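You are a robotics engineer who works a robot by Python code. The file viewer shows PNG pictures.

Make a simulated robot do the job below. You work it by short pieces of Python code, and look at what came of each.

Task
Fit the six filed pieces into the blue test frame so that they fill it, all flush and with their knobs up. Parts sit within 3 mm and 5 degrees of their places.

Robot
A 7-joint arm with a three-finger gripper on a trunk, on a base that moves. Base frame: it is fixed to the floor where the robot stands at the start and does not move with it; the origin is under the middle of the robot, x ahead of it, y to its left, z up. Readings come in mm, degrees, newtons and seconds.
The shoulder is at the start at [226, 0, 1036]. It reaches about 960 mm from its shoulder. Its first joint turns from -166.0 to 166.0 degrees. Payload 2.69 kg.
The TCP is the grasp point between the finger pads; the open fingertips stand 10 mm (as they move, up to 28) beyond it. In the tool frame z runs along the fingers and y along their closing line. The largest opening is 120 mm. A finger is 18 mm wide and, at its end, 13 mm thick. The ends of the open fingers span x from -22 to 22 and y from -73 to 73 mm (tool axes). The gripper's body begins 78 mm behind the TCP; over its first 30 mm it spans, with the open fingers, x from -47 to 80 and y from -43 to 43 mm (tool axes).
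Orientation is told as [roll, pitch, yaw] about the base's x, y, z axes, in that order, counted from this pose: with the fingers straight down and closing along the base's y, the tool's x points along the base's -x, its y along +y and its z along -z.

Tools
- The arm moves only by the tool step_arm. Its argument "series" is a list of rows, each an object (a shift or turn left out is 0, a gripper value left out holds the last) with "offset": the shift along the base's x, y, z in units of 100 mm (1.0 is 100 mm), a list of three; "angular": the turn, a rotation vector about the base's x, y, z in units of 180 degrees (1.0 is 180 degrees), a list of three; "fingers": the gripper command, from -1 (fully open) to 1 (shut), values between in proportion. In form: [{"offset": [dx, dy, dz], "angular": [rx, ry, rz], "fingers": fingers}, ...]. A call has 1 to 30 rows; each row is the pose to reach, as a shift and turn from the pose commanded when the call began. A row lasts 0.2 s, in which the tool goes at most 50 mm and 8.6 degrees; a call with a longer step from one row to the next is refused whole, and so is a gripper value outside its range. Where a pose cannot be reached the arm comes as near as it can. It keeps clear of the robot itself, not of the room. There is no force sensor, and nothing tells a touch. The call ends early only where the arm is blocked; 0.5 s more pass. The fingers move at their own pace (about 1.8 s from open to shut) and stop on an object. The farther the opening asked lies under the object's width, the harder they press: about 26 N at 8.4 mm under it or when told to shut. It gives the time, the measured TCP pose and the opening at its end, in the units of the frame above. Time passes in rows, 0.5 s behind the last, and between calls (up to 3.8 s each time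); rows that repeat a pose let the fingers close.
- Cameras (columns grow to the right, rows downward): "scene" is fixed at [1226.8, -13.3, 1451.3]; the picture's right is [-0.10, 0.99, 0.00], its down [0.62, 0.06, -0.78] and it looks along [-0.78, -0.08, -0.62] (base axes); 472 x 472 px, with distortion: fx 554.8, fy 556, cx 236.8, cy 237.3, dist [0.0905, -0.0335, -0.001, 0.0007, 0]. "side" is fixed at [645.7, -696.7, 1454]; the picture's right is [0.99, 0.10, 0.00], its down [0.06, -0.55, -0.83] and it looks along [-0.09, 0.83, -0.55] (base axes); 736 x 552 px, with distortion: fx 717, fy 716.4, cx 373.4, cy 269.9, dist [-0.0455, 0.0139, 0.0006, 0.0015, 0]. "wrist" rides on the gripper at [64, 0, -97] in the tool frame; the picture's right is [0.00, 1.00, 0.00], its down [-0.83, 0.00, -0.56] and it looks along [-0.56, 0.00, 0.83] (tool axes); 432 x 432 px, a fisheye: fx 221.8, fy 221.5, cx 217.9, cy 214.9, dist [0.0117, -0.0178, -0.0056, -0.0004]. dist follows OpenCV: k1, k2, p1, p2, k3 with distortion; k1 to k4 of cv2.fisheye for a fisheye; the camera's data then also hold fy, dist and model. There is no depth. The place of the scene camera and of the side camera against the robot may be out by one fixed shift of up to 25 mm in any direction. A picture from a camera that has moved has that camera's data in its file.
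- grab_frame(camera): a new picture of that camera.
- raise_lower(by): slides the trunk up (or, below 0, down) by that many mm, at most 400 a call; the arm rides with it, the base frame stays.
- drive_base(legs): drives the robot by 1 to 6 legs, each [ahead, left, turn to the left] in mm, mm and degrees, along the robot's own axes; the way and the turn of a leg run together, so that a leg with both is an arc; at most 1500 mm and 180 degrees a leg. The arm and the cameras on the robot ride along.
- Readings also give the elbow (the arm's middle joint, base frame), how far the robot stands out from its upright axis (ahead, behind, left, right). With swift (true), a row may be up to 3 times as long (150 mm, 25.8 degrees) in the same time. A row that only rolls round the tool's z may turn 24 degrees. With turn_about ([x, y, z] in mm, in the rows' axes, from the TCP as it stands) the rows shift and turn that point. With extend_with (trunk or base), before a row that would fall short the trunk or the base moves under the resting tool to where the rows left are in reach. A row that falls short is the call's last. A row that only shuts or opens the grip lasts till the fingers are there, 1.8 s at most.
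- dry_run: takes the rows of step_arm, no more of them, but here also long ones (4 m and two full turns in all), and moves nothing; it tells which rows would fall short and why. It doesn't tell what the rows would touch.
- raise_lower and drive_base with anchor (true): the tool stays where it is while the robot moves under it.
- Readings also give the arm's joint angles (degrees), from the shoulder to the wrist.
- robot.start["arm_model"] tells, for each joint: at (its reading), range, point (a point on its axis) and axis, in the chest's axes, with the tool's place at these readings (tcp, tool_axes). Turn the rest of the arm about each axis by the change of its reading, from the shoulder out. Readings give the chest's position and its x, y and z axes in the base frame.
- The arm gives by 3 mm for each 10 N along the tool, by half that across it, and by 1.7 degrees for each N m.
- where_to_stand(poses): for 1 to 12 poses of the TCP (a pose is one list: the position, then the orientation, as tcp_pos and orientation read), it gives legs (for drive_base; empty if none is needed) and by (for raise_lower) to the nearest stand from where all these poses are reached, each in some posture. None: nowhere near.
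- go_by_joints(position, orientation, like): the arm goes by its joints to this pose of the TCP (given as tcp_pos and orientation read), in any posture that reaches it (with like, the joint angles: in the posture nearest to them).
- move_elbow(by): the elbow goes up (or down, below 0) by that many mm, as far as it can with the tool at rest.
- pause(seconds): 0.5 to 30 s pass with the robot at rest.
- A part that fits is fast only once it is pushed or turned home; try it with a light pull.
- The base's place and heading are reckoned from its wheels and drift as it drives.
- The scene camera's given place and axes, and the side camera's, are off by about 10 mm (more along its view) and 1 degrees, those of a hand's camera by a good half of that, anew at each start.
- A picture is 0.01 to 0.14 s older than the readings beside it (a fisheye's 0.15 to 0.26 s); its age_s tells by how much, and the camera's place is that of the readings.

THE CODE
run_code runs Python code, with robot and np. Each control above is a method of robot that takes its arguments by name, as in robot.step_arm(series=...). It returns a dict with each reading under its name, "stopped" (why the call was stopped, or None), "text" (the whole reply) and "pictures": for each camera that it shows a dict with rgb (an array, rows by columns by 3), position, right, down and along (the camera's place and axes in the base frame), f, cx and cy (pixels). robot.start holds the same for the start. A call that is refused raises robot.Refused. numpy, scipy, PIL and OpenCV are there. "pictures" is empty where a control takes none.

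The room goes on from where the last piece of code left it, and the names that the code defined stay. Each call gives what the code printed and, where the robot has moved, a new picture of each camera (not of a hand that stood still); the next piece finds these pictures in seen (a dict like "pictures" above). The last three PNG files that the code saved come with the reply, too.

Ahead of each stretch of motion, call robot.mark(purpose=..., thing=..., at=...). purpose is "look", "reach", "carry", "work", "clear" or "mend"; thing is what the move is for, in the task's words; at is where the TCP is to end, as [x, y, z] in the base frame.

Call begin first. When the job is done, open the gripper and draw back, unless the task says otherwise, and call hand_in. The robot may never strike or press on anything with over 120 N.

Request:
begin()

```text
The code runs in /workdir/runs/start0.
clock: 0.0
tcp_pos: [421.7, -248.3, 1128.3]
orientation: [0.0, 0.0, 0.0]
width: 120.2
joint angles: [-17.6, 117.5, 51.0, 113.3, -133.0, -109.3, -113.3]
elbow: [531.1, 69.2, 1221.9]
trunk travel left (down, up): [-613.0, 0.0]
robot x, y, heading: [-3.2, -2.0, -0.0]
stands out: [606.0, 306.0, 306.0, 329.0]
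chest position: [126.4, -0.4, 1036.3]
chest axes: [[1.0, 0.0, 0.0], [0.0, 1.0, 0.0], [0.0, 0.0, 1.0]]
at 0 s; pictures: scene, wrist, side
```

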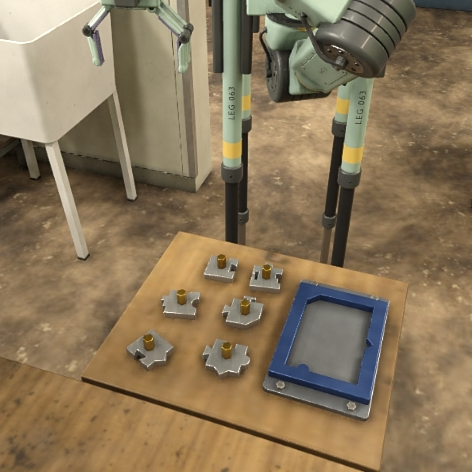

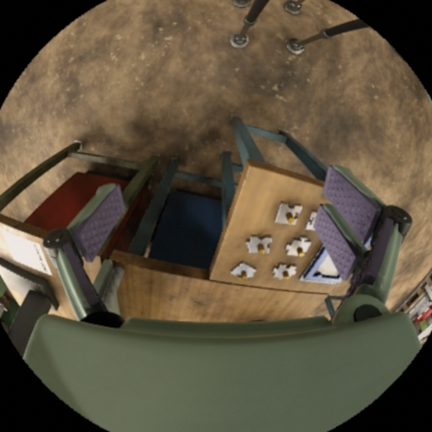

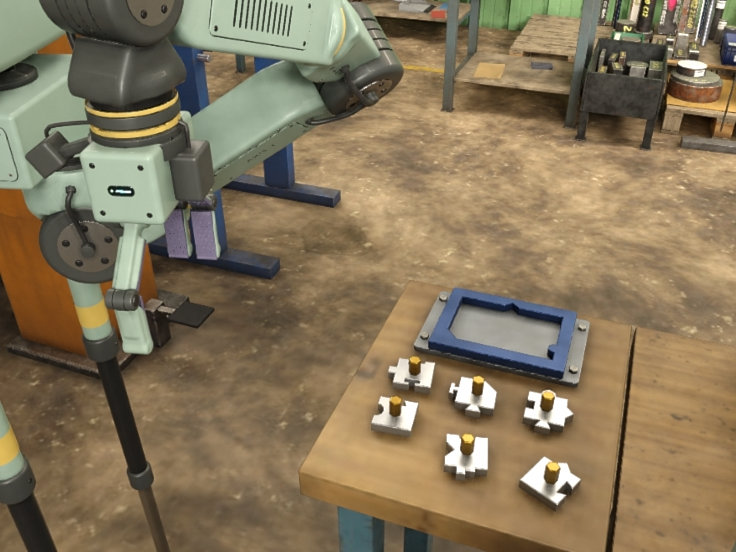

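```python
import cv2, os, json
from PIL import Image
print(robot.start.keys())
for k,v in robot.start.items():
    if k!='pictures': print(k, v)
for c,p in robot.start['pictures'].items():
    print(c, {k:(v if k!='rgb' else v.shape) for k,v in p.items()})
P=robot.start['pictures']
def crop(img,x0,y0,x1,y1,s,name):
    im=cv2.resize(img[y0:y1,x0:x1],None,fx=s,fy=s,interpolation=cv2.INTER_CUBIC)
    Image.fromarray(im).save(name)
crop(P['scene']['rgb'],110,230,410,430,4,'a.png')
crop(P['side']['rgb'],350,270,620,520,4,'b.png')
print(os.listdir('.'))
print([m for m in dir(robot) if not m.startswith('_')])
```

```text
dict_keys(['stopped', 'text', 'clock', 'tcp_pos', 'orientation', 'width', 'joint angles', 'elbow', 'trunk travel left (down, up)', 'robot x, y, heading', 'stands out', 'chest position', 'chest axes', 'pictures', 'arm_model'])
stopped None
text clock: 0.0
tcp_pos: [421.7, -248.3, 1128.3]
orientation: [0.0, 0.0, 0.0]
width: 120.2
joint angles: [-17.6, 117.5, 51.0, 113.3, -133.0, -109.3, -113.3]
elbow: [531.1, 69.2, 1221.9]
trunk travel left (down, up): [-613.0, 0.0]
robot x, y, heading: [-3.2, -2.0, -0.0]
stands out: [606.0, 306.0, 306.0, 329.0]
chest position: [126.4, -0.4, 1036.3]
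chest axes: [[1.0, 0.0, 0.0], [0.0, 1.0, 0.0], [0.0, 0.0, 1.0]]
clock 0.0
tcp_pos [421.7, -248.3, 1128.3]
orientation [0.0, 0.0, 0.0]
width 120.2
joint angles [-17.6, 117.5, 51.0, 113.3, -133.0, -109.3, -113.3]
elbow [531.1, 69.2, 1221.9]
trunk travel left (down, up) [-613.0, 0.0]
robot x, y, heading [-3.2, -2.0, -0.0]
stands out [606.0, 306.0, 306.0, 329.0]
chest position [126.4, -0.4, 1036.3]
chest axes [[1.0, 0.0, 0.0], [0.0, 1.0, 0.0], [0.0, 0.0, 1.0]]
arm_model {'at': [-17.59, 117.48, 51.01, 113.34, -133.04, -109.27, -113.29], 'range': [[-164.0, 164.0], [-66.0, 124.0], [-147.0, 147.0], [2.0, 147.0], [-164.0, 164.0], [-115.0, 115.0], [-172.0, 172.0]], 'point': [[100.0, 0.0, 100.0], [100.0, 0.0, 0.0], [191.3, 28.9, 49.8], [403.0, 67.3, 185.8], [386.8, -35.5, 246.5], [295.3, -247.8, 327.2], [295.4, -247.8, 257.2]], 'axis': [[0.0, 0.0, -1.0], [0.3022, -0.9533, 0.0], [0.8457, 0.2681, 0.4614], [0.532, -0.4914, -0.6896], [-0.3735, -0.8671, 0.3297], [-0.9185, 0.3954, -0.0007], [0.0007, 0.0, -1.0]], 'slides': [False, False, False, False, False, False, False], 'tcp': [295.5, -247.8, 91.8], 'tool_axes': [[-1.0, 0.0001, -0.0007], [0.0001, 1.0, 0.0], [0.0007, 0.0, -1.0]]}
scene {'position': array([1226.8,  -13.3, 1451.3]), 'right': array([-0.1044,  0.9945,  0.    ]), 'down': array([ 0.6185,  0.0649, -0.7831]), 'along': array([-0.7788, -0.0817, -0.6219]), 'f': 554.8, 'cx': 236.8, 'cy': 237.3, 'fy': 556.0, 'dist': array([ 0.0905, -0.0335, -0.001 ,  0.0007,  0.    ]), 'model': 'radial', 'age_s': 0.088, 'rgb': (472, 472, 3)}
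wrist {'position': array([ 357.9, -248.3, 1225.7]), 'right': array([-3.3e-03,  1.0e+00,  3.0e-04]), 'down': array([0.8318, 0.0026, 0.5551]), 'along': array([ 0.5551,  0.0021, -0.8317]), 'f': 221.8, 'cx': 217.9, 'cy': 214.9, 'fy': 221.5, 'dist': array([ 0.0117, -0.0178, -0.0056, -0.0004]), 'model': 'fisheye', 'age_s': 0.196, 'rgb': (432, 432, 3)}
side {'position': array([ 645.7, -696.7, 1454. ]), 'right': array([0.9947, 0.1026, 0.    ]), 'down': array([ 0.0569, -0.5511, -0.8325]), 'along': array([-0.0855,  0.8281, -0.554 ]), 'f': 717.0, 'cx': 373.4, 'cy': 269.9, 'fy': 716.4, 'dist': array([-0.0455,  0.0139,  0.0006,  0.0015,  0.    ]), 'model': 'radial', 'age_s': 0.087, 'rgb': (552, 736, 3)}
['now.json', '.link', '.new', 'a.png', '.mark', '.shown', 'printed.txt', 'pics', 'b.png']
['Refused', 'start']
at 0 s; pictures: a.png, b.png
```

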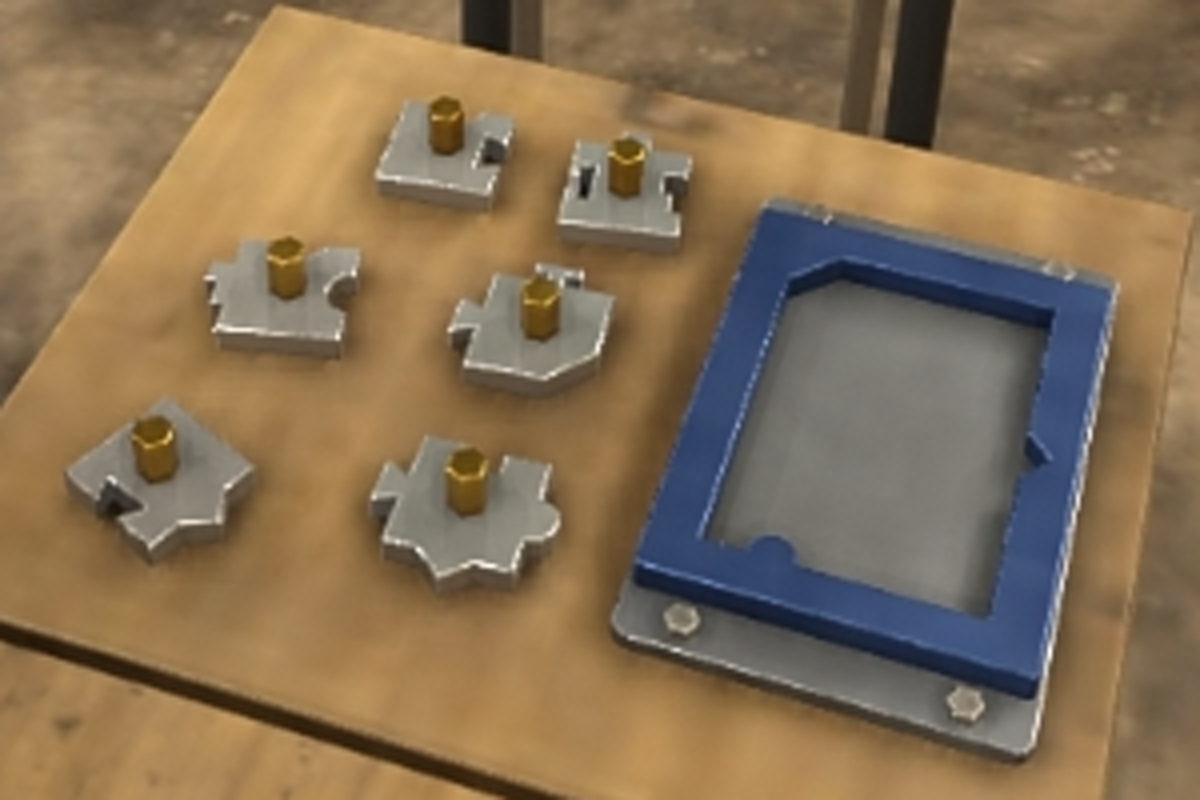

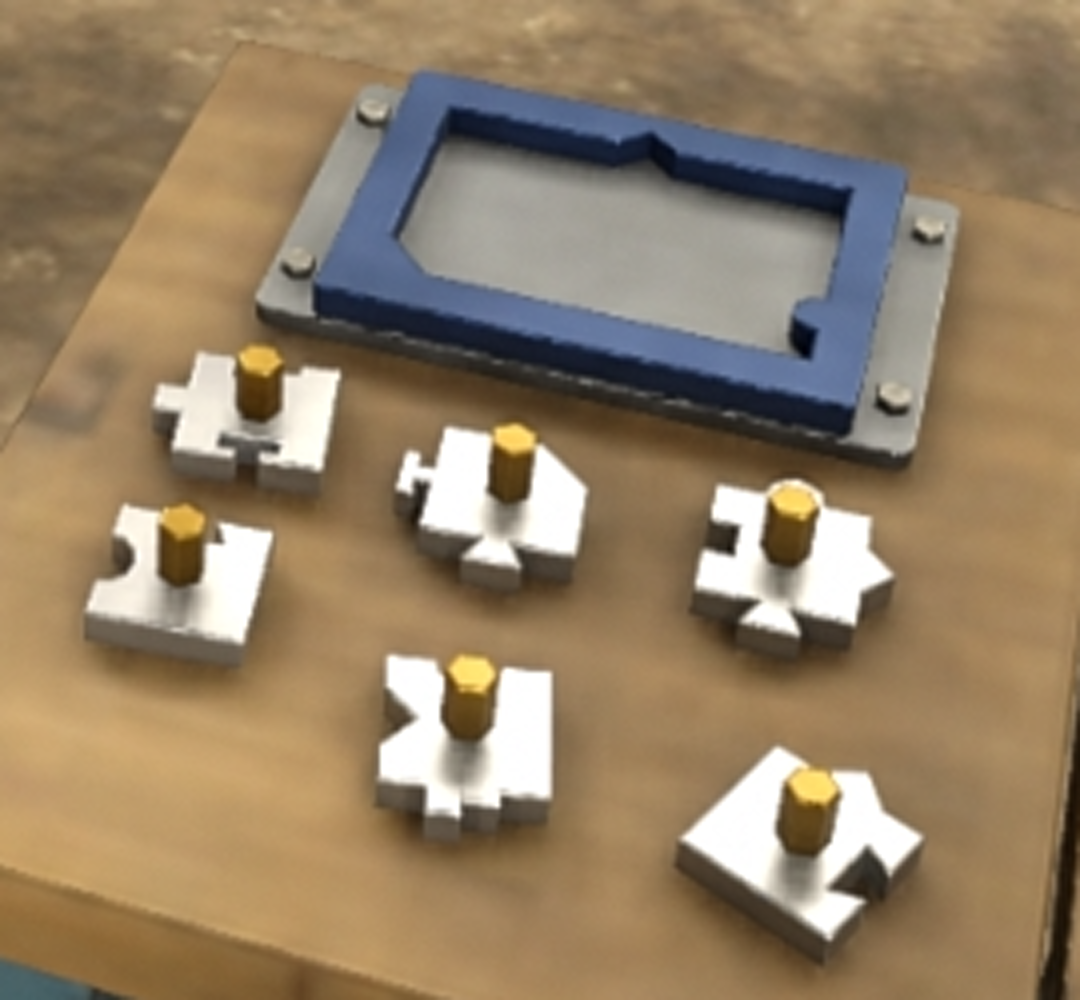

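```python
from scipy.spatial.transform import Rotation as Rot
from scipy.optimize import least_squares
def camR(p):
    R=np.array([p['right'],p['down'],p['along']],float)
    U,S,Vt=np.linalg.svd(R); return U@Vt
def K(p): return np.array([[p['f'],0,p['cx']],[0,p['fy'],p['cy']],[0,0,1.]])
def proj(p,X):
    X=np.asarray(X,float); sh=X.shape[:-1]
    Y=(X.reshape(-1,3)-p['position'])@camR(p).T
    d=p['dist']
    if p['model']=='fisheye':
        r=np.hypot(Y[:,0],Y[:,1]); th=np.arctan2(r,Y[:,2])
        td=th*(1+d[0]*th**2+d[1]*th**4+d[2]*th**6+d[3]*th**8)
        x=Y[:,0]/np.maximum(r,1e-9)*td; y=Y[:,1]/np.maximum(r,1e-9)*td
    else:
        a=Y[:,0]/Y[:,2]; b=Y[:,1]/Y[:,2]; r2=a*a+b*b
        k=1+d[0]*r2+d[1]*r2**2+d[4]*r2**3
        x=a*k+2*d[2]*a*b+d[3]*(r2+2*a*a); y=b*k+d[2]*(r2+2*b*b)+2*d[3]*a*b
    return np.stack([p['f']*x+p['cx'],p['fy']*y+p['cy']],-1).reshape(sh+(2,))
def ray(p,uv):
    uv=np.asarray(uv,float).reshape(-1,2)
    if p['model']=='fisheye':
        x=(uv[:,0]-p['cx'])/p['f']; y=(uv[:,1]-p['cy'])/p['fy']; td=np.hypot(x,y); th=td.copy(); d=p['dist']
        for _ in range(30):
            f=th*(1+d[0]*th**2+d[1]*th**4+d[2]*th**6+d[3]*th**8)-td
            g=1+3*d[0]*th**2+5*d[1]*th**4+7*d[2]*th**6+9*d[3]*th**8
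            th=th-f/g
        s=np.sin(th)/np.maximum(td,1e-9)
        v=np.stack([x*s,y*s,np.cos(th)],-1)
    else:
        q=cv2.undistortPoints(uv.reshape(-1,1,2),K(p),np.array(p['dist'],float)).reshape(-1,2)
        v=np.c_[q,np.ones(len(q))]; v/=np.linalg.norm(v,axis=1)[:,None]
    return v@camR(p)
def onz(p,uv,z):
    v=ray(p,uv); t=(z-p['position'][2])/v[:,2]
    return p['position']+v*t[:,None]
def tri(obs):
    A=np.zeros((3,3));b=np.zeros(3)
    for p,uv in obs:
        v=ray(p,uv)[0]; M=np.eye(3)-np.outer(v,v); A+=M; b+=M@p['position']
    X=np.linalg.solve(A,b)
    return X,[np.round(proj(p,X)-np.array(uv),1) for p,uv in obs]
def A_(x,y): return ((x+.5)/4-.5+110,(y+.5)/4-.5+230)
def B_(x,y): return ((x+.5)/4-.5+350,(y+.5)/4-.5+270)
pairs={'kA':((447,106),(183,518)),'kB':((627,149),(260,358)),'kC':((287,249),(472,669)),'kD':((541,289),(514,437)),'kE':((154,429),(811,784)),'kF':((466,461),(793,500)),
'f1':((767,208),(316,286)),'f2':((1115,287),(419,70)),'f3':((1037,680),(906,168)),'f4':((636,561),(853,405)),
'b1':((681,617),(894,396)),'b2':((966,703),(929,228)),'t':((1192,212),(240,41))}
for k,(a,b) in pairs.items():
    print(k,*tri([(P['scene'],A_(*a)),(P['side'],B_(*b))]))
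r=robot.grab_frame(camera='side'); print(r.keys(), r['text'])
```

```text
kA [ 603.06200132 -109.40059304  902.21463918] [array([-4.8,  6.5]), array([-5.9, -9.3])]
kB [620.85668067 -40.19684663 902.70180892] [array([-4.7,  6.6]), array([-5.3, -8.7])]
kC [ 682.04695493 -156.47959378  900.03055474] [array([-5.6,  6.5]), array([-6.9, -9.4])]
kD [694.54018846 -65.73186012 901.31835683] [array([-5.6,  7.2]), array([-6.2, -9. ])]
kE [ 765.89130533 -185.43906418  898.03233576] [array([-7. ,  7.2]), array([-8.5, -9.8])]
kF [771.34362321 -83.04355832 900.04963459] [array([-6.6,  7.8]), array([-7.3, -9.1])]
f1 [635.49385797  11.37928675 890.68185178] [array([-5.2,  7.3]), array([-5.4, -9. ])]
f2 [666.49822754 130.46652646 893.51025126] [array([-5.6,  8.2]), array([-4.8, -8.6])]
f3 [826.96958506  91.11563645 890.93382531] [array([-6.5,  8.9]), array([-5.8, -7.9])]
f4 [795.84141997 -27.44454377 888.73805195] [array([-6.7,  8.3]), array([-6.9, -8.7])]
b1 [810.29634161 -13.12636021 881.64201005] [array([-7.1,  8.8]), array([-7.2, -9. ])]
b2 [832.22733008  70.84677362 882.83682707] [array([-7.1,  9.5]), array([-6.5, -8.5])]
t [603.37466345 168.61245961 874.56951332] [array([-4.8,  7.3]), array([-4. , -7.8])]
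dict_keys(['stopped', 'text', 'taken', 'pictures']) taken
at 0 s; pictures: none, as the robot has not moved
```

```python
def avg(cam,n=12):
    ps=[robot.grab_frame(camera=cam)['pictures'][cam] for _ in range(n)]
    p=dict(ps[-1]); st=np.array([q['rgb'] for q in ps],np.float32)
    p['rgb']=st.mean(0); p['sd']=st.std(0).mean()
    return p
import time
t=time.time()
S0={c:avg(c,8) for c in ['scene','side','wrist']}
print(time.time()-t,[S0[c]['sd'] for c in S0])
def ortho(p,z,x0,x1,y0,y1,s):
    # picture: x to the right, y up
    xs=np.arange(x0,x1,1/s); ys=np.arange(y1,y0,-1/s)
    X,Y=np.meshgrid(xs,ys); W=np.stack([X,Y,np.full_like(X,z)],-1)
    uv=proj(p,W).astype(np.float32)
    return np.clip(cv2.remap(p['rgb'].astype(np.float32),uv[...,0],uv[...,1],cv2.INTER_CUBIC),0,255).astype(np.uint8)
Image.fromarray(ortho(S0['side'],885,560,860,-230,160,3)).save('a.png')
Image.fromarray(ortho(S0['scene'],885,560,860,-230,160,3)).save('b.png')
crop(np.clip(S0['wrist']['rgb'],0,255).astype(np.uint8),200,150,400,320,5,'c.png')
```

```text
21.102883338928223 [np.float32(0.7167735), np.float32(0.70315886), np.float32(4.360428)]
at 0 s; pictures: a.png, b.png, c.png
```

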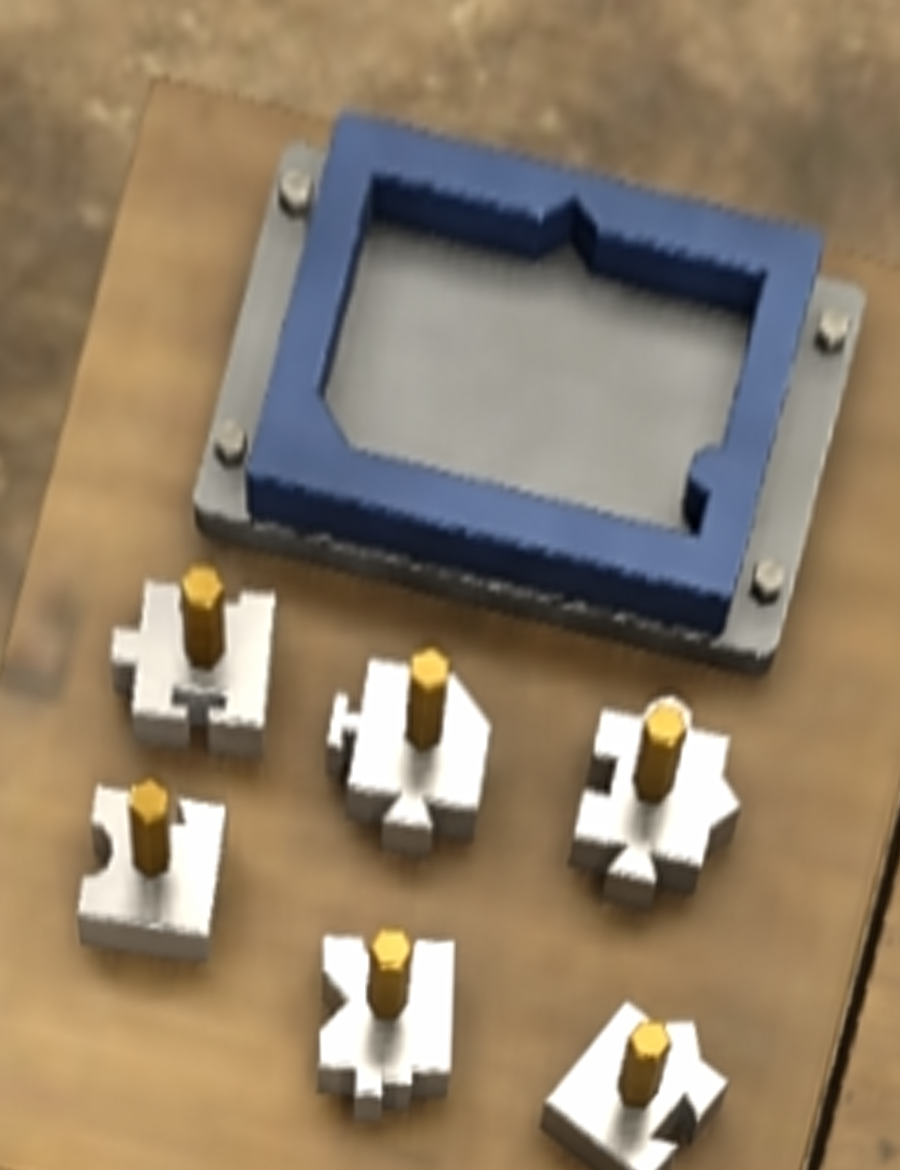

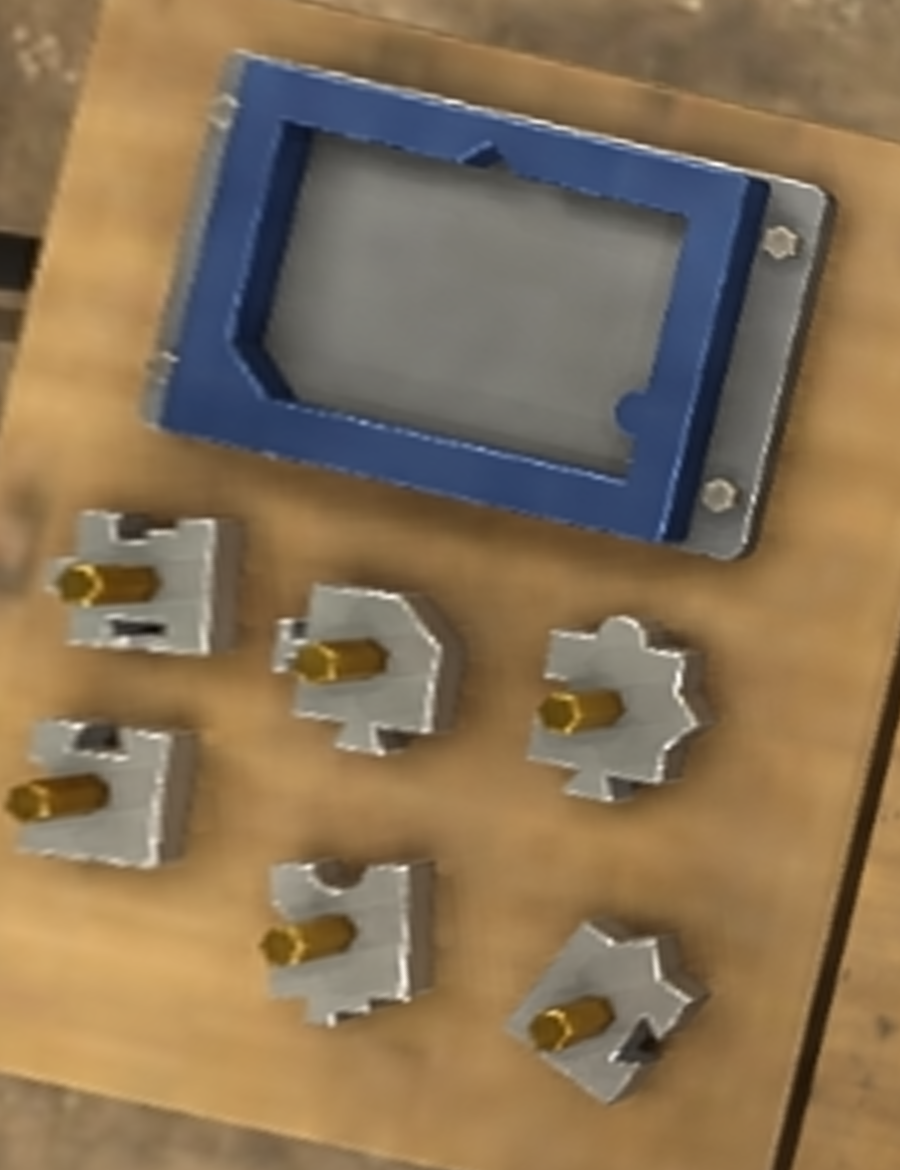

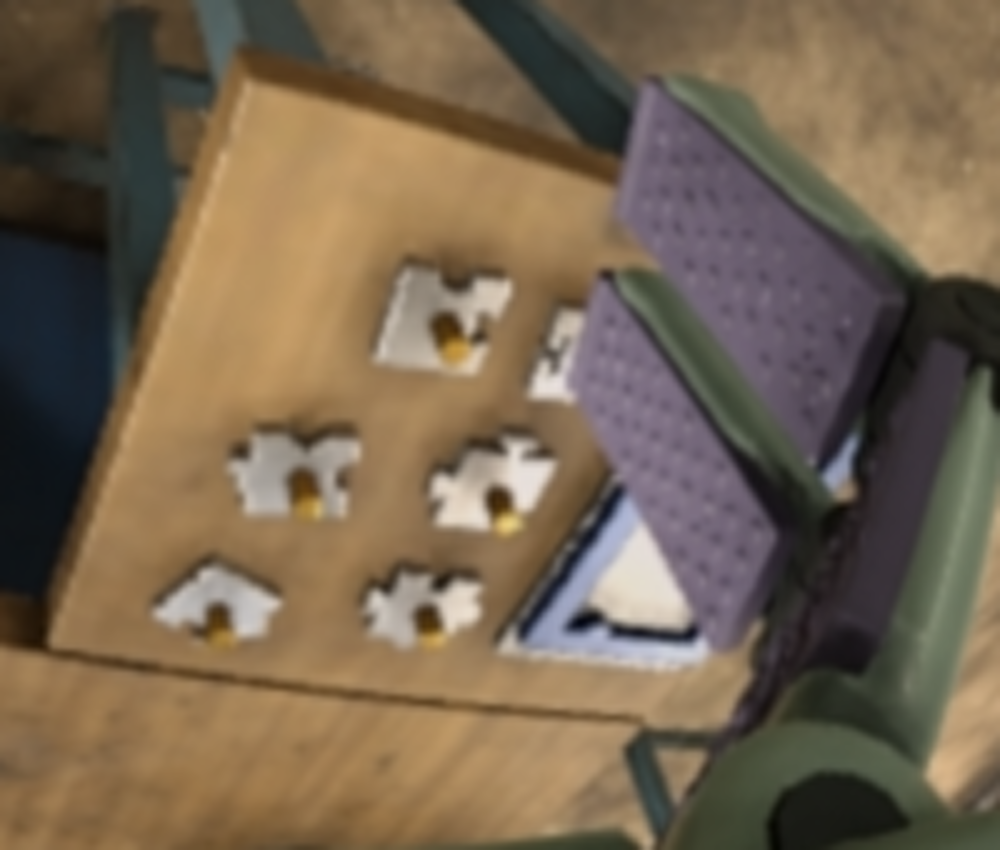

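```python
def u8(a): return np.clip(a,0,255).astype(np.uint8)
crop(u8(S0['wrist']['rgb']),0,100,432,360,3,'a.png')
crop(u8(S0['side']['rgb']),60,130,260,370,4,'b.png')
crop(u8(S0['scene']['rgb']),60,0,220,100,6,'c.png')
```

```text
at 0 s; pictures: a.png, b.png, c.png
```

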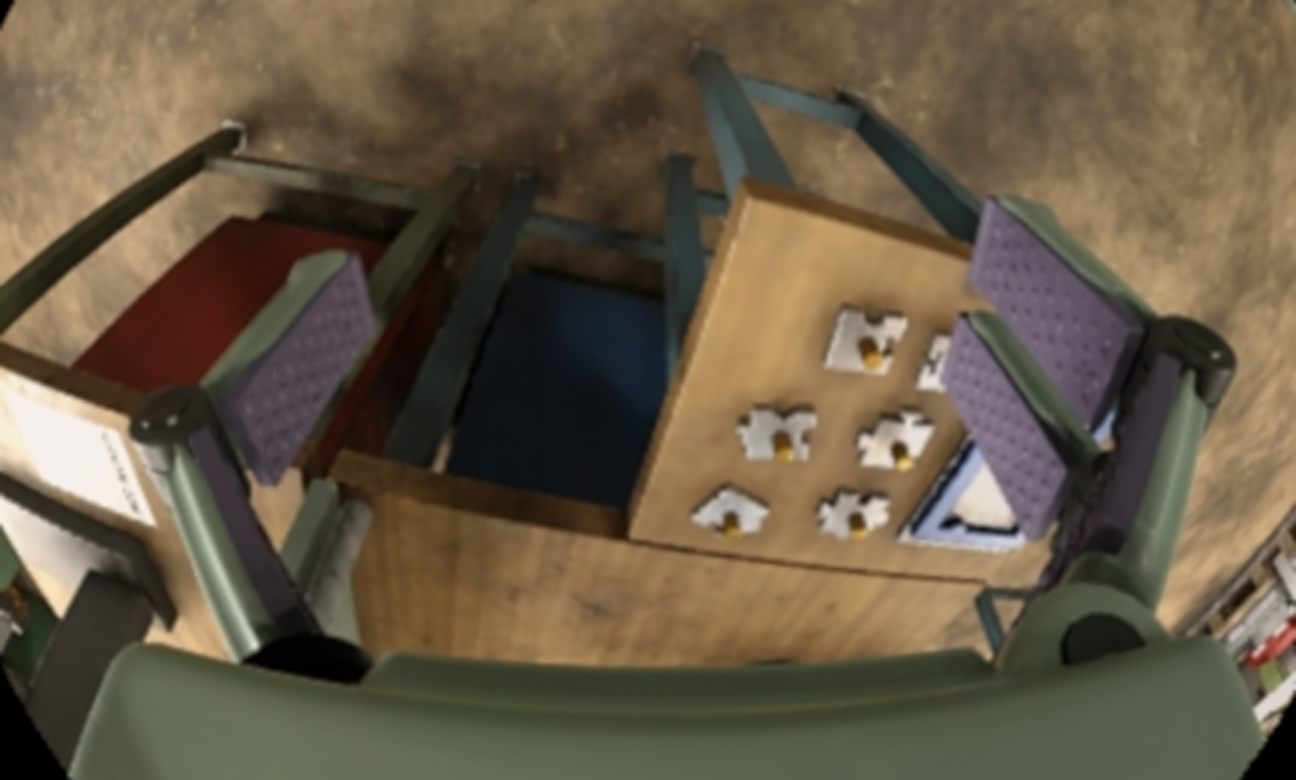

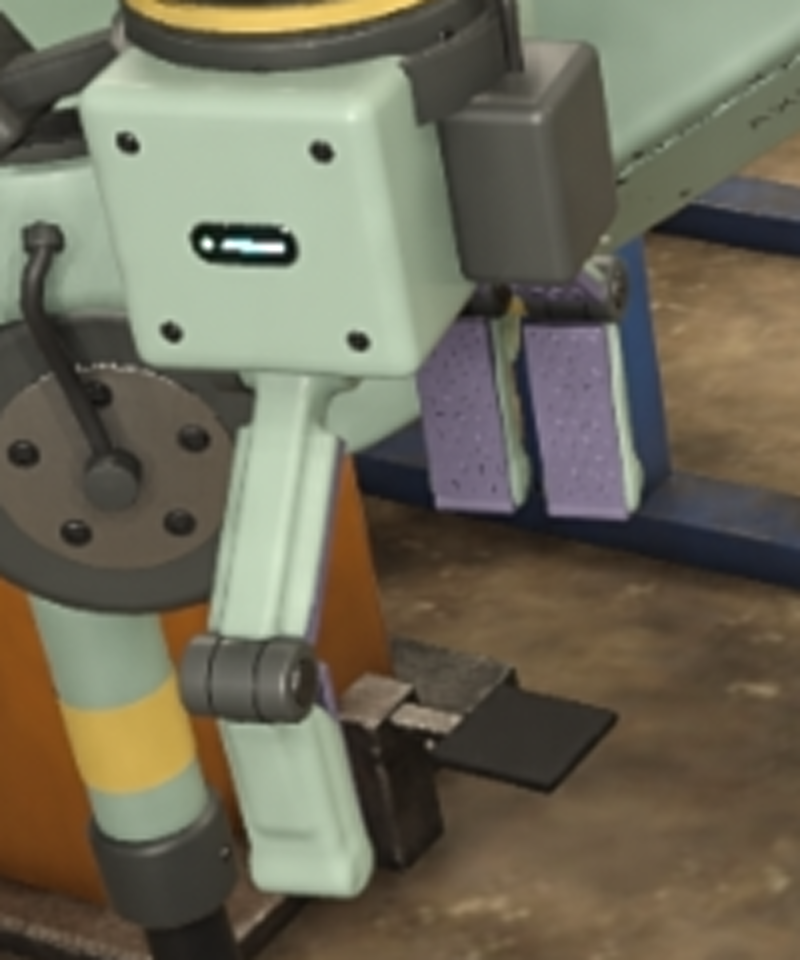

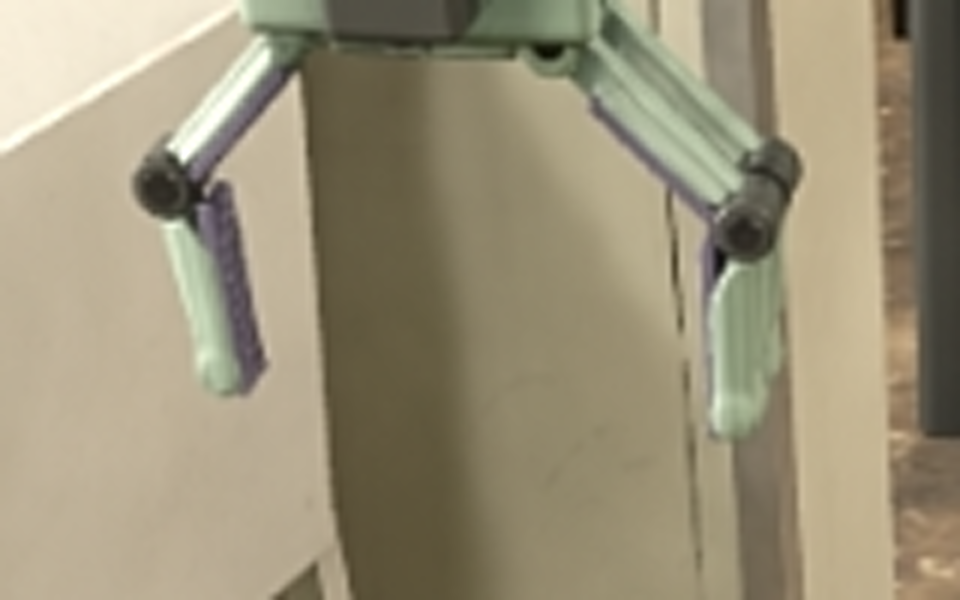

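```python
cs={'A':(396,412),'B':(413,372),'C':(467,455),'D':(474,394),'E':(550,480),'F':(547,411)}
cc={'A':(221,267),'B':(266,276),'C':(181,303),'D':(243,311),'E':(150,349),'F':(226,356)}
def tile(img,c,h,s):
    return cv2.resize(u8(img[c[1]-h:c[1]+h,c[0]-h:c[0]+h]),None,fx=s,fy=s,interpolation=cv2.INTER_LANCZOS4)
T=[tile(S0['side']['rgb'],cs[k],32,8) for k in 'ABCDEF']
Image.fromarray(np.vstack([np.hstack(T[:3]),np.hstack(T[3:])])).save('a.png')
T=[tile(S0['scene']['rgb'],cc[k],32,8) for k in 'ABCDEF']
Image.fromarray(np.vstack([np.hstack(T[:3]),np.hstack(T[3:])])).save('b.png')
```

```text
at 0 s; pictures: a.png, b.png
```

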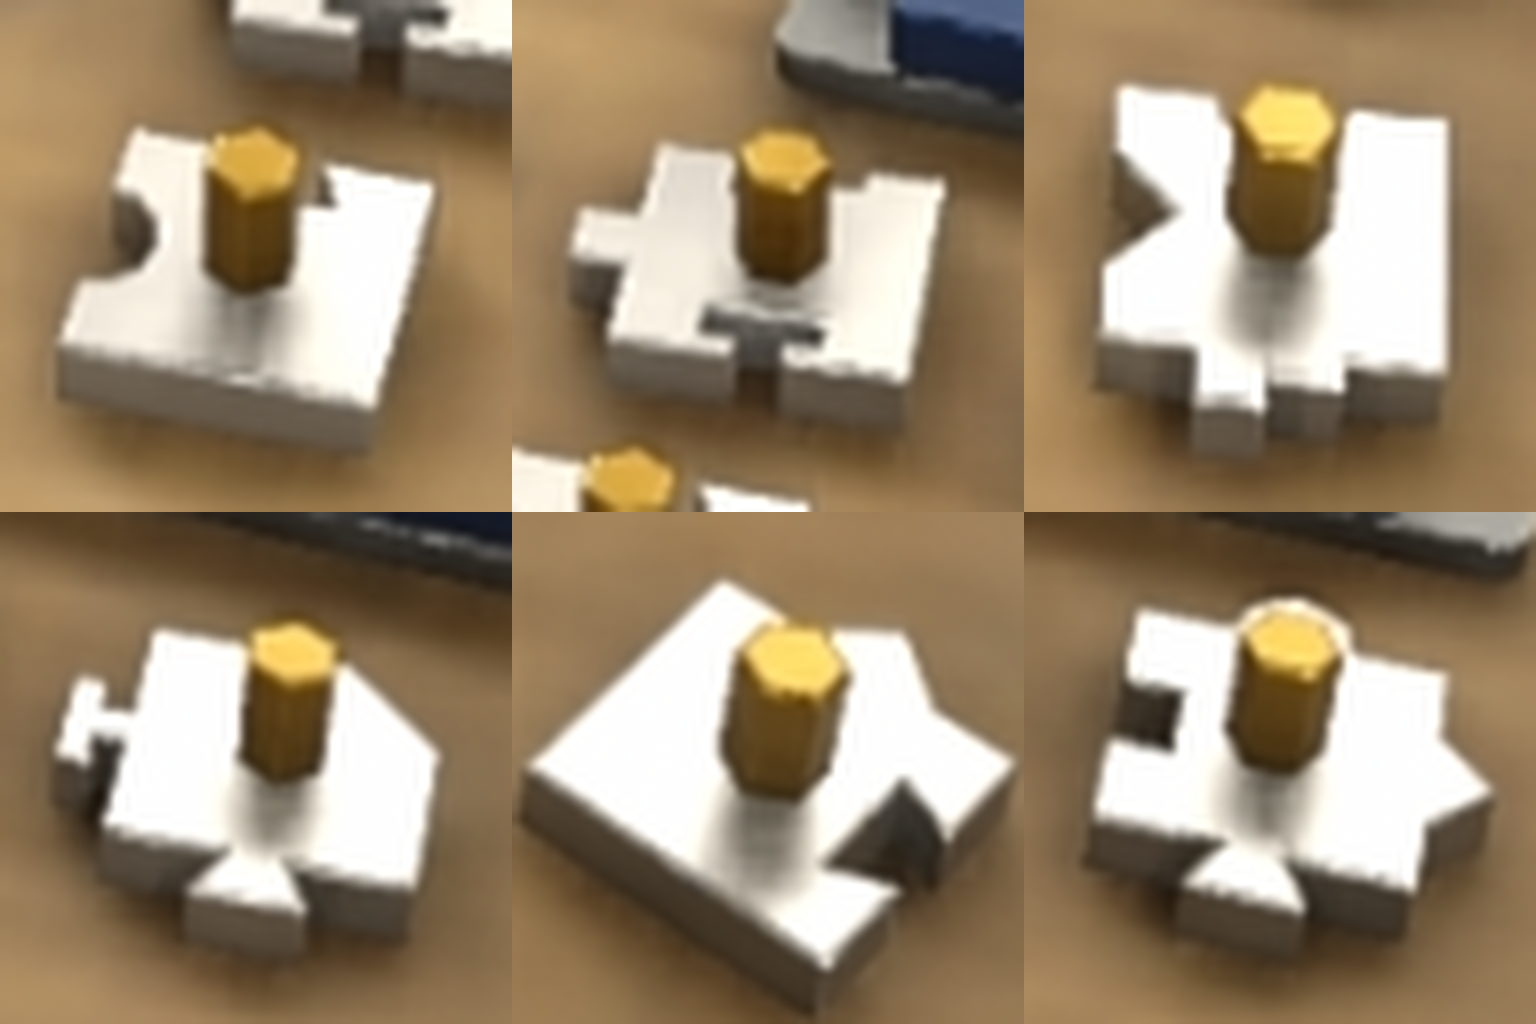

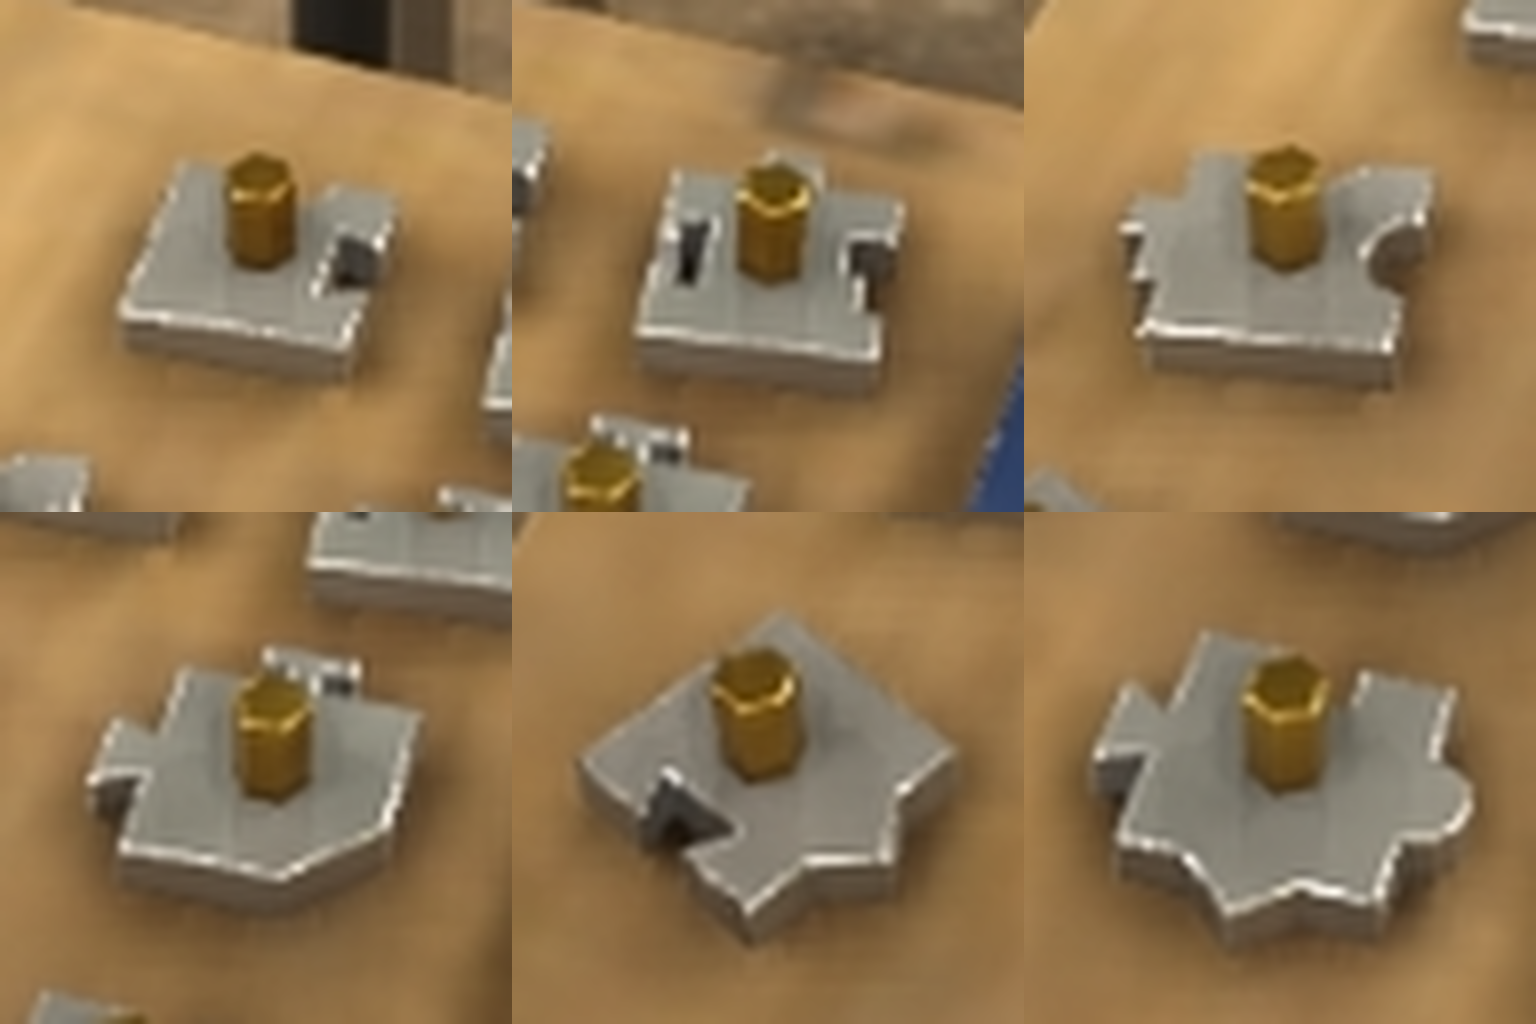

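```python
def st(k,x,y,cent):
    i='ABCDEF'.index(k); x-=512*(i%3); y-=512*(i//3); c=cent[k]
    return np.array([c[0]-32+(x+.5)/8-.5,c[1]-32+(y+.5)/8-.5])
# corner names in present orientation
CN={'NW':(-1,1),'NE':(1,1),'SE':(1,-1),'SW':(-1,-1)}
sd={'A':dict(NW=(135,130),NE=(435,185),SE=(376,408),SW=(60,342),k=(253,162),bSW=(60,398),bSE=(369,455)),
'B':dict(NW=(660,145),NE=(946,180),SE=(907,381),SW=(611,343),k=(785,160)),
'C':dict(NW=(1118,86),NE=(1450,119),SE=(1447,374),SW=(1100,340),k=(1287,122),bSE=(1442,419),bSW=(1097,387)),
'D':dict(NW=(155,630),SW=(104,828),SE=(414,887),k=(293,652),bSE=(408,938)),
'E':dict(NW=(724,580),NE=(1016,763),SE=(826,966),SW=(526,765),k=(795,662),bSE=(820,1013),bSW=(522,812)),
'F':dict(NW=(1139,609),NE=(1448,675),SE=(1415,893),SW=(1095,819),k=(1291,643),bSE=(1405,940))}
sc={'A':dict(SW=(183,160),NW=(399,198),NE=(353,343),SE=(120,303),k=(260,177)),
'B':dict(SW=(675,171),NW=(906,203),NE=(879,354),SE=(638,325),k=(774,185)),
'C':dict(SW=(1197,153),NW=(1436,171),NE=(1394,348),SE=(1139,330),k=(1284,170)),
'D':dict(SW=(182,668),NW=(424,712),SE=(121,848),k=(273,700)),
'E':dict(SW=(783,610),NW=(957,750),NE=(749,912),SE=(579,757),k=(755,676)),
'F':dict(SW=(1206,632),NW=(1457,688),NE=(1380,901),SE=(1118,839),k=(1286,685))}
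def W_(x,y): return ((x+.5)/5-.5+200,(y+.5)/5-.5+150)
wr={'A':dict(k=(456,350),SW=(406,264),SE=(374,360),NW=(514,280)),'C':dict(k=(309,507),SE=(246,516),NE=(346,517)),'D':dict(k=(508,522),NW=(558,460)),'E':dict(k=(219,635),SW=(215,562),SE=(154,610),NW=(283,602)),'F':dict(k=(431,633))}
obs=[]
for k in 'ABCDEF':
    for n,v in sd[k].items(): obs.append(('side',k,n,st(k,*v,cs)))
    for n,v in sc[k].items(): obs.append(('scene',k,n,st(k,*v,cc)))
    for n,v in wr.get(k,{}).items(): obs.append(('wrist',k,n,np.array(W_(*v))))
fo={'SW':'f1','NW':'f2','NE':'f3','SE':'f4'}
for n,f in fo.items():
    obs.append(('scene','O',n,np.array(A_(*pairs[f][0])))); obs.append(('side','O',n,np.array(B_(*pairs[f][1]))))
for n,a,b in [('NW',(1054,308),(449,108)),('NE',(991,615),(853,189)),('SE',(703,540),(812,357))]:
    obs.append(('scene','I',n,np.array(A_(*a)))); obs.append(('side','I',n,np.array(B_(*b))))
tcp0=np.array(robot.start['tcp_pos'])
for xt,(x,y) in zip([22,4,-4,-22],[(436,508),(514,513),(548,514),(628,519)]):
    obs.append(('side','G',(xt,60,10),np.array([(x+.5)/4-.5+60,(y+.5)/4-.5+130])))
for xt,(x,y) in zip([9,-9],[(266,365),(247,392)]):
    obs.append(('scene','G',(xt,-60,10),np.array([(x+.5)/6-.5+60,(y+.5)/6-.5])))
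def corr(p,d):
    q=dict(p); R=camR(p)@Rot.from_rotvec(np.radians(d[3:6])).as_matrix().T
    q['position']=p['position']+d[:3]; q['right'],q['down'],q['along']=R; return q
def R2(a): a=np.radians(a); return np.array([[np.cos(a),-np.sin(a)],[np.sin(a),np.cos(a)]])
def unpack(x):
    d=dict(scene=x[0:6],side=x[6:12],wrist=x[12:18]); pose={k:x[18+3*i:21+3*i] for i,k in enumerate('ABCDEFO')}
    return d,pose,x[39:]
def res(x,show=False):
    d,pose,(zt,h,hk,a,zf,ox,oy,ix,iy)=unpack(x)
    cam={c:corr(P[c],d[c]) for c in d}; r=[]
    for c,k,n,uv in obs:
        w=1
        if k=='G': X=tcp0+np.array(n)*[-1,1,-1]; w=.4
        elif k in 'OI':
            q=pose['O']; X=np.r_[q[:2]+R2(q[2])@(np.array(CN[n])*([ox,oy] if k=='O' else [ix,iy])),zf]
        else:
            q=pose[k]
            if n=='k': X=np.r_[q[:2],zt+h+hk]
            elif n[0]=='b': X=np.r_[q[:2]+R2(q[2])@(np.array(CN[n[1:]])*a),zt]
            else: X=np.r_[q[:2]+R2(q[2])@(np.array(CN[n])*a),zt+h]
        e=proj(cam[c],X)-uv; r+=list(e*w/.3)
        if show and np.abs(e).max()>.6: print(c,k,n,e.round(2))
    for c in ['scene','side']: r+=list(d[c][:3]/15)+list(d[c][3:]/.8)
    r+=list(d['wrist'][:3]/3)+list(d['wrist'][3:]/.5)
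    return np.array(r)
x0=np.r_[np.zeros(18),603,-109,-8,620,-40,-5,682,-156,-2,694,-65,-8,766,-185,-39,771,-83,-12,731,51,-14,872,10,20,21,890,82,60,66,44]
s=least_squares(res,x0); res(s.x,True)
np.set_printoptions(suppress=True,precision=2,linewidth=160)
print(unpack(s.x)); print(np.sqrt(np.diag(np.linalg.inv(s.jac.T@s.jac))))
pb=s.x.copy()
```

```text
side A SW [-0.24  0.74]
scene A NW [ 0.29 -0.63]
scene A NE [-0.65  0.41]
scene A SE [0.24 0.88]
scene B NW [-0.23 -0.76]
scene C SE [ 0.72 -0.05]
wrist C SE [-0.3  -0.82]
wrist C NE [-0.64 -0.94]
wrist E k [0.5  0.61]
wrist F k [0.45 0.81]
scene O NE [ 0.79 -0.77]
scene I NE [-0.52  0.73]
({'scene': array([ 3.69, -9.74,  9.76, -0.25, -1.28, -0.59]), 'side': array([-7.09,  0.72,  2.8 ,  0.04,  0.04,  0.48]), 'wrist': array([ 1.68, -0.22, -0.7 , -0.42, -0.75,  0.07])}, {'A': array([ 597.3 , -110.71,   -7.93]), 'B': array([614.59, -39.81,  -4.86]), 'C': array([ 678.17, -159.03,   -1.23]), 'D': array([689.91, -66.42,  -8.98]), 'E': array([ 763.89, -188.33,  -38.27]), 'F': array([768.07, -84.17, -11.68]), 'O': array([726.12,  53.75, -13.84])}, array([863.57,   9.43,  19.71,  22.37, 880.72,  84.2 ,  63.01,  68.5 ,  45.18]))
[8.71 5.9  4.21 0.13 0.14 0.34 3.48 5.06 3.18 0.12 0.11 0.34 1.66 1.92 2.08 0.24 0.22 0.33 1.78 2.19 0.41 2.16 2.9  0.45 2.51 2.08 0.41 2.82 2.84 0.46 3.39
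 2.32 0.39 3.6  2.96 0.42 3.55 4.07 0.34 3.36 0.23 0.27 0.25 3.22 0.93 0.73 0.77 0.55]
at 0 s; pictures: none, as the robot has not moved
```

```python
cmd=dict(p=np.array(robot.start['tcp_pos'],float),yaw=0.0,f=-1.0)
def fw(w): return float(np.clip(1-w/60,-1,1))
def row(p,yaw,f=None):
    d={'offset':[float(v) for v in (np.array(p)-cmd['p'])/100],'angular':[0,0,float((yaw-cmd['yaw'])/180)]}
    if f is not None: d['fingers']=float(f)
    return d
def chain(pts):
    rows=[];last=(cmd['p'],cmd['yaw'])
    for p,y in pts:
        n=max(1,int(np.ceil(abs(y-last[1])/60)))
        for i in range(1,n+1): rows.append(row(last[0]+(np.array(p)-last[0])*i/n,last[1]+(y-last[1])*i/n))
        last=(np.array(p,float),y)
    return rows
for pts in ([((690,-66,935),21),((690,-66,903),21),((677,43,940),-163.8),((677,43,908),-163.8),((597,-111,935),-158),((597,-111,903),-158),((688,86,910),16)],
            [((690,-66,935),0),((690,-66,935),60),((690,-66,935),75),((690,-66,935),90),((690,-66,935),105)],
            [((690,-66,935),0),((690,43,935),-200),((690,43,935),-224),((690,43,935),-250),((690,43,935),-280)]):
    r=robot.dry_run(series=chain(pts)); print(r['text']); print('--')
```

```text
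every row is in reach
--
every row is in reach
--
would fall short: row 7, 8 (row 7: joint 6, 7 at its end (1 is at the shoulder); short by 0.0 mm and 27.0 degrees; another posture of the arm reaches the last pose; with extend_with the robot looks for a place from which the rows are in reach)
--
at 0 s; pictures: scene, wrist, side
```

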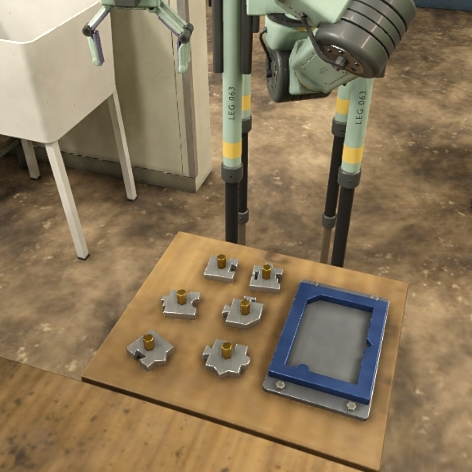

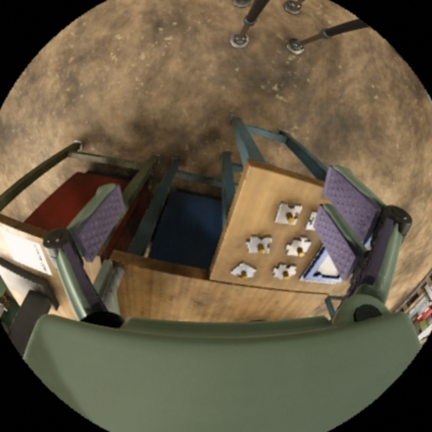

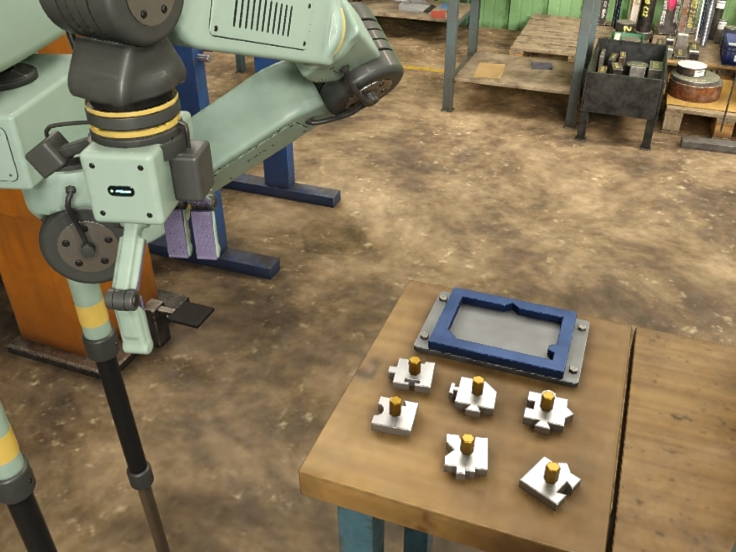

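```python
G0=dict(c=45.5,g=0.4,gf=0.4,h=10.,hk=20.,rk=7.,ka=30.,semr=8.,semo=0.,sqw=6.,sqd=9.,trw=9.5,trd=9.,dvn=4.5,dvh=8.5,dvd=9.,tn=3.5,th=9.,td1=4.5,td2=9.,stw=9.5,std1=9.,std2=4.5,stm=0.,ch=15.,
        ox=84.2,oy=63.,hf=10.,hp=7.,fsr=7.,fso=0.,fst=-5.)
def tab(kind,G):
    # (t,n) points, t increasing
    if kind=='sem':
        r,o=G['semr'],G['semo']; a0=np.arcsin(np.clip(-o/r,-1,1))
        return [(-r*np.cos(a),o+r*np.sin(a)) for a in np.linspace(a0,np.pi-a0,9)]
    if kind=='fsem':
        r,o=G['fsr'],G['fso']; a0=np.arcsin(np.clip(-o/r,-1,1))
        return [(-r*np.cos(a),o+r*np.sin(a)) for a in np.linspace(a0,np.pi-a0,9)]
    if kind=='sq': w,d=G['sqw'],G['sqd']; return [(-w,0),(-w,d),(w,d),(w,0)]
    if kind=='tri': w,d=G['trw'],G['trd']; return [(-w,0),(0,d),(w,0)]
    if kind=='dv': return [(-G['dvn'],0),(-G['dvh'],G['dvd']),(G['dvh'],G['dvd']),(G['dvn'],0)]
    if kind=='T':
        n,h,a,b=G['tn'],G['th'],G['td1'],G['td2']; return [(-n,0),(-n,a),(-h,a),(-h,b),(h,b),(h,a),(n,a),(n,0)]
    if kind=='step':
        w,a,b,m=G['stw'],G['std1'],G['std2'],G['stm']; return [(-w,0),(-w,a),(m,a),(m,b),(w,b),(w,0)]
# sides S,E,N,W in the assembled orientation: (kind, +1 tab / -1 notch, joint name)
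SPEC={'D':[None,('T',1,'DB'),('dv',1,'DA'),None],
      'B':[None,('step',-1,'BC'),('sq',1,'BF'),('T',-1,'DB')],
      'C':[None,('fsem',-1,'CO'),('tri',-1,'CE'),('step',1,'BC')],
      'A':[('dv',-1,'DA'),('sem',-1,'AF'),None,None],
      'F':[('sq',-1,'BF'),('dv',1,'FE'),('tri',1,'FO'),('sem',1,'AF')],
      'E':[('tri',1,'CE'),None,None,('dv',-1,'FE')]}
CELL={'D':(-1,-.5),'B':(0,-.5),'C':(1,-.5),'A':(-1,.5),'F':(0,.5),'E':(1,.5)}
JN=['DB','DA','BC','BF','CO','CE','AF','FE','FO']
for j in JN: G0['t'+j]=0.
def side_pts(spec,i,G):
    # points along side i (ccw), relative to the middle of that side
    if spec is None: return np.zeros((0,2))
    kind,sg,j=spec; q=np.array(tab(kind,G),float)
    if sg<0: q=np.c_[-q[::-1,0],-q[::-1,1]]
    tdir=np.array([(1,0),(0,1),(-1,0),(0,-1)][i],float); n=np.array([tdir[1],-tdir[0]])
    return q[:,:1]*tdir+q[:,1:]*n+np.abs(tdir)*G['t'+j]
def offs(p,d):
    e=np.roll(p,-1,0)-p; e/=np.linalg.norm(e,axis=1)[:,None]; n=np.c_[e[:,1],-e[:,0]]; m=np.roll(n,1,0)
    return p+d*(n+m)/(1+(n*m).sum(1))[:,None]
def piece_poly(k,G):
    a=G['c']/2; cor=np.array([(-a,-a),(a,-a),(a,a),(-a,a)]); out=[]
    for i in range(4):
        if k=='D' and i==0: out+=[(-a,-a+G['ch']),(-a+G['ch'],-a)]
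        else: out.append(cor[i])
        out+=list(side_pts(SPEC[k][i],i,G)+(cor[i]+cor[(i+1)%4])/2)
    return offs(np.array(out,float),-G['g'])
def frame_poly(G):
    c=G['c']; X,Y=1.5*c,c
    out=[(-X,-Y+G['ch']),(-X+G['ch'],-Y),(X,-Y)]+list(side_pts(SPEC['C'][1],1,G)+[X,-c/2])+[(X,Y)]+list(side_pts(SPEC['F'][2],2,G)+[0,Y])+[(-X,Y)]
    return offs(np.array(out,float),G['gf'])
def hexp(G,k=None):
    a=np.radians(G.get('ka'+str(k),G['ka'])+60*np.arange(6)); return G['rk']*np.c_[np.cos(a),np.sin(a)]
def Tm(x,y,z,yaw,rx=0,ry=0):
    T=np.eye(4); T[:3,:3]=Rot.from_euler('xyz',[rx,ry,yaw],degrees=True).as_matrix(); T[:3,3]=x,y,z; return T
def ap(T,X): return X@T[:3,:3].T+T[:3,3]
def z3(p,z): return np.c_[p,np.full(len(p),z)]
def loops_piece(k,G,T):
    p=piece_poly(k,G); hx=hexp(G,k)
    return [ap(T,z3(p,G['h'])),ap(T,z3(hx,G['h']+G['hk'])),ap(T,z3(hx,G['h']))]
def loops_frame(G,T):
    o=np.array([(-1,-1),(1,-1),(1,1),(-1,1)])*[G['ox'],G['oy']]
    return [ap(T,z3(frame_poly(G),G['hf'])),ap(T,z3(o,G['hf']))]
def draw(p,loops,box,s,col=(255,0,0),img=None):
    x0,y0,x1,y1=box
    im=cv2.resize(u8(p['rgb'][y0:y1,x0:x1]),None,fx=s,fy=s,interpolation=cv2.INTER_CUBIC) if img is None else img
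    for L in loops:
        M=np.roll(L,-1,0); D=np.concatenate([L[i]+(M[i]-L[i])*np.linspace(0,1,8)[:-1,None] for i in range(len(L))])
        uv=(proj(p,D)-[x0,y0]+.5)*s-.5
        cv2.polylines(im,[np.round(uv*16).astype(np.int32)],True,col,1,cv2.LINE_AA,4)
    return im
d,pose,(zt,h,hk,a,zf,ox,oy,ix,iy)=unpack(pb)
ROT0=dict(A=180,B=90,C=90,D=180,E=180,F=-90)   # present orientation of the assembled-frame outline
PO={k:np.r_[pose[k][:2],zt-.3,pose[k][2]+ROT0[k]] for k in 'ABCDEF'}
PO['O']=np.r_[pose['O'][:2],zf-10,pose['O'][2]]
G0['tCO']=-5
L=sum([loops_piece(k,G0,Tm(*PO[k])) for k in 'ABCDEF'],[])+loops_frame(G0,Tm(*PO['O']))
Image.fromarray(draw(corr(S0['side'],d['side']),L,(360,275,600,515),6)).save('a.png')
Image.fromarray(draw(corr(S0['scene'],d['scene']),L,(115,240,400,425),5)).save('b.png')
print(PO)
```

```text
{'A': array([ 597.3 , -110.71,  863.27,  172.07]), 'B': array([614.59, -39.81, 863.27,  85.14]), 'C': array([ 678.17, -159.03,  863.27,   88.77]), 'D': array([689.91, -66.42, 863.27, 171.02]), 'E': array([ 763.89, -188.33,  863.27,  141.73]), 'F': array([ 768.07,  -84.17,  863.27, -101.68]), 'O': array([726.12,  53.75, 870.72, -13.84])}
at 0 s; pictures: a.png, b.png
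```

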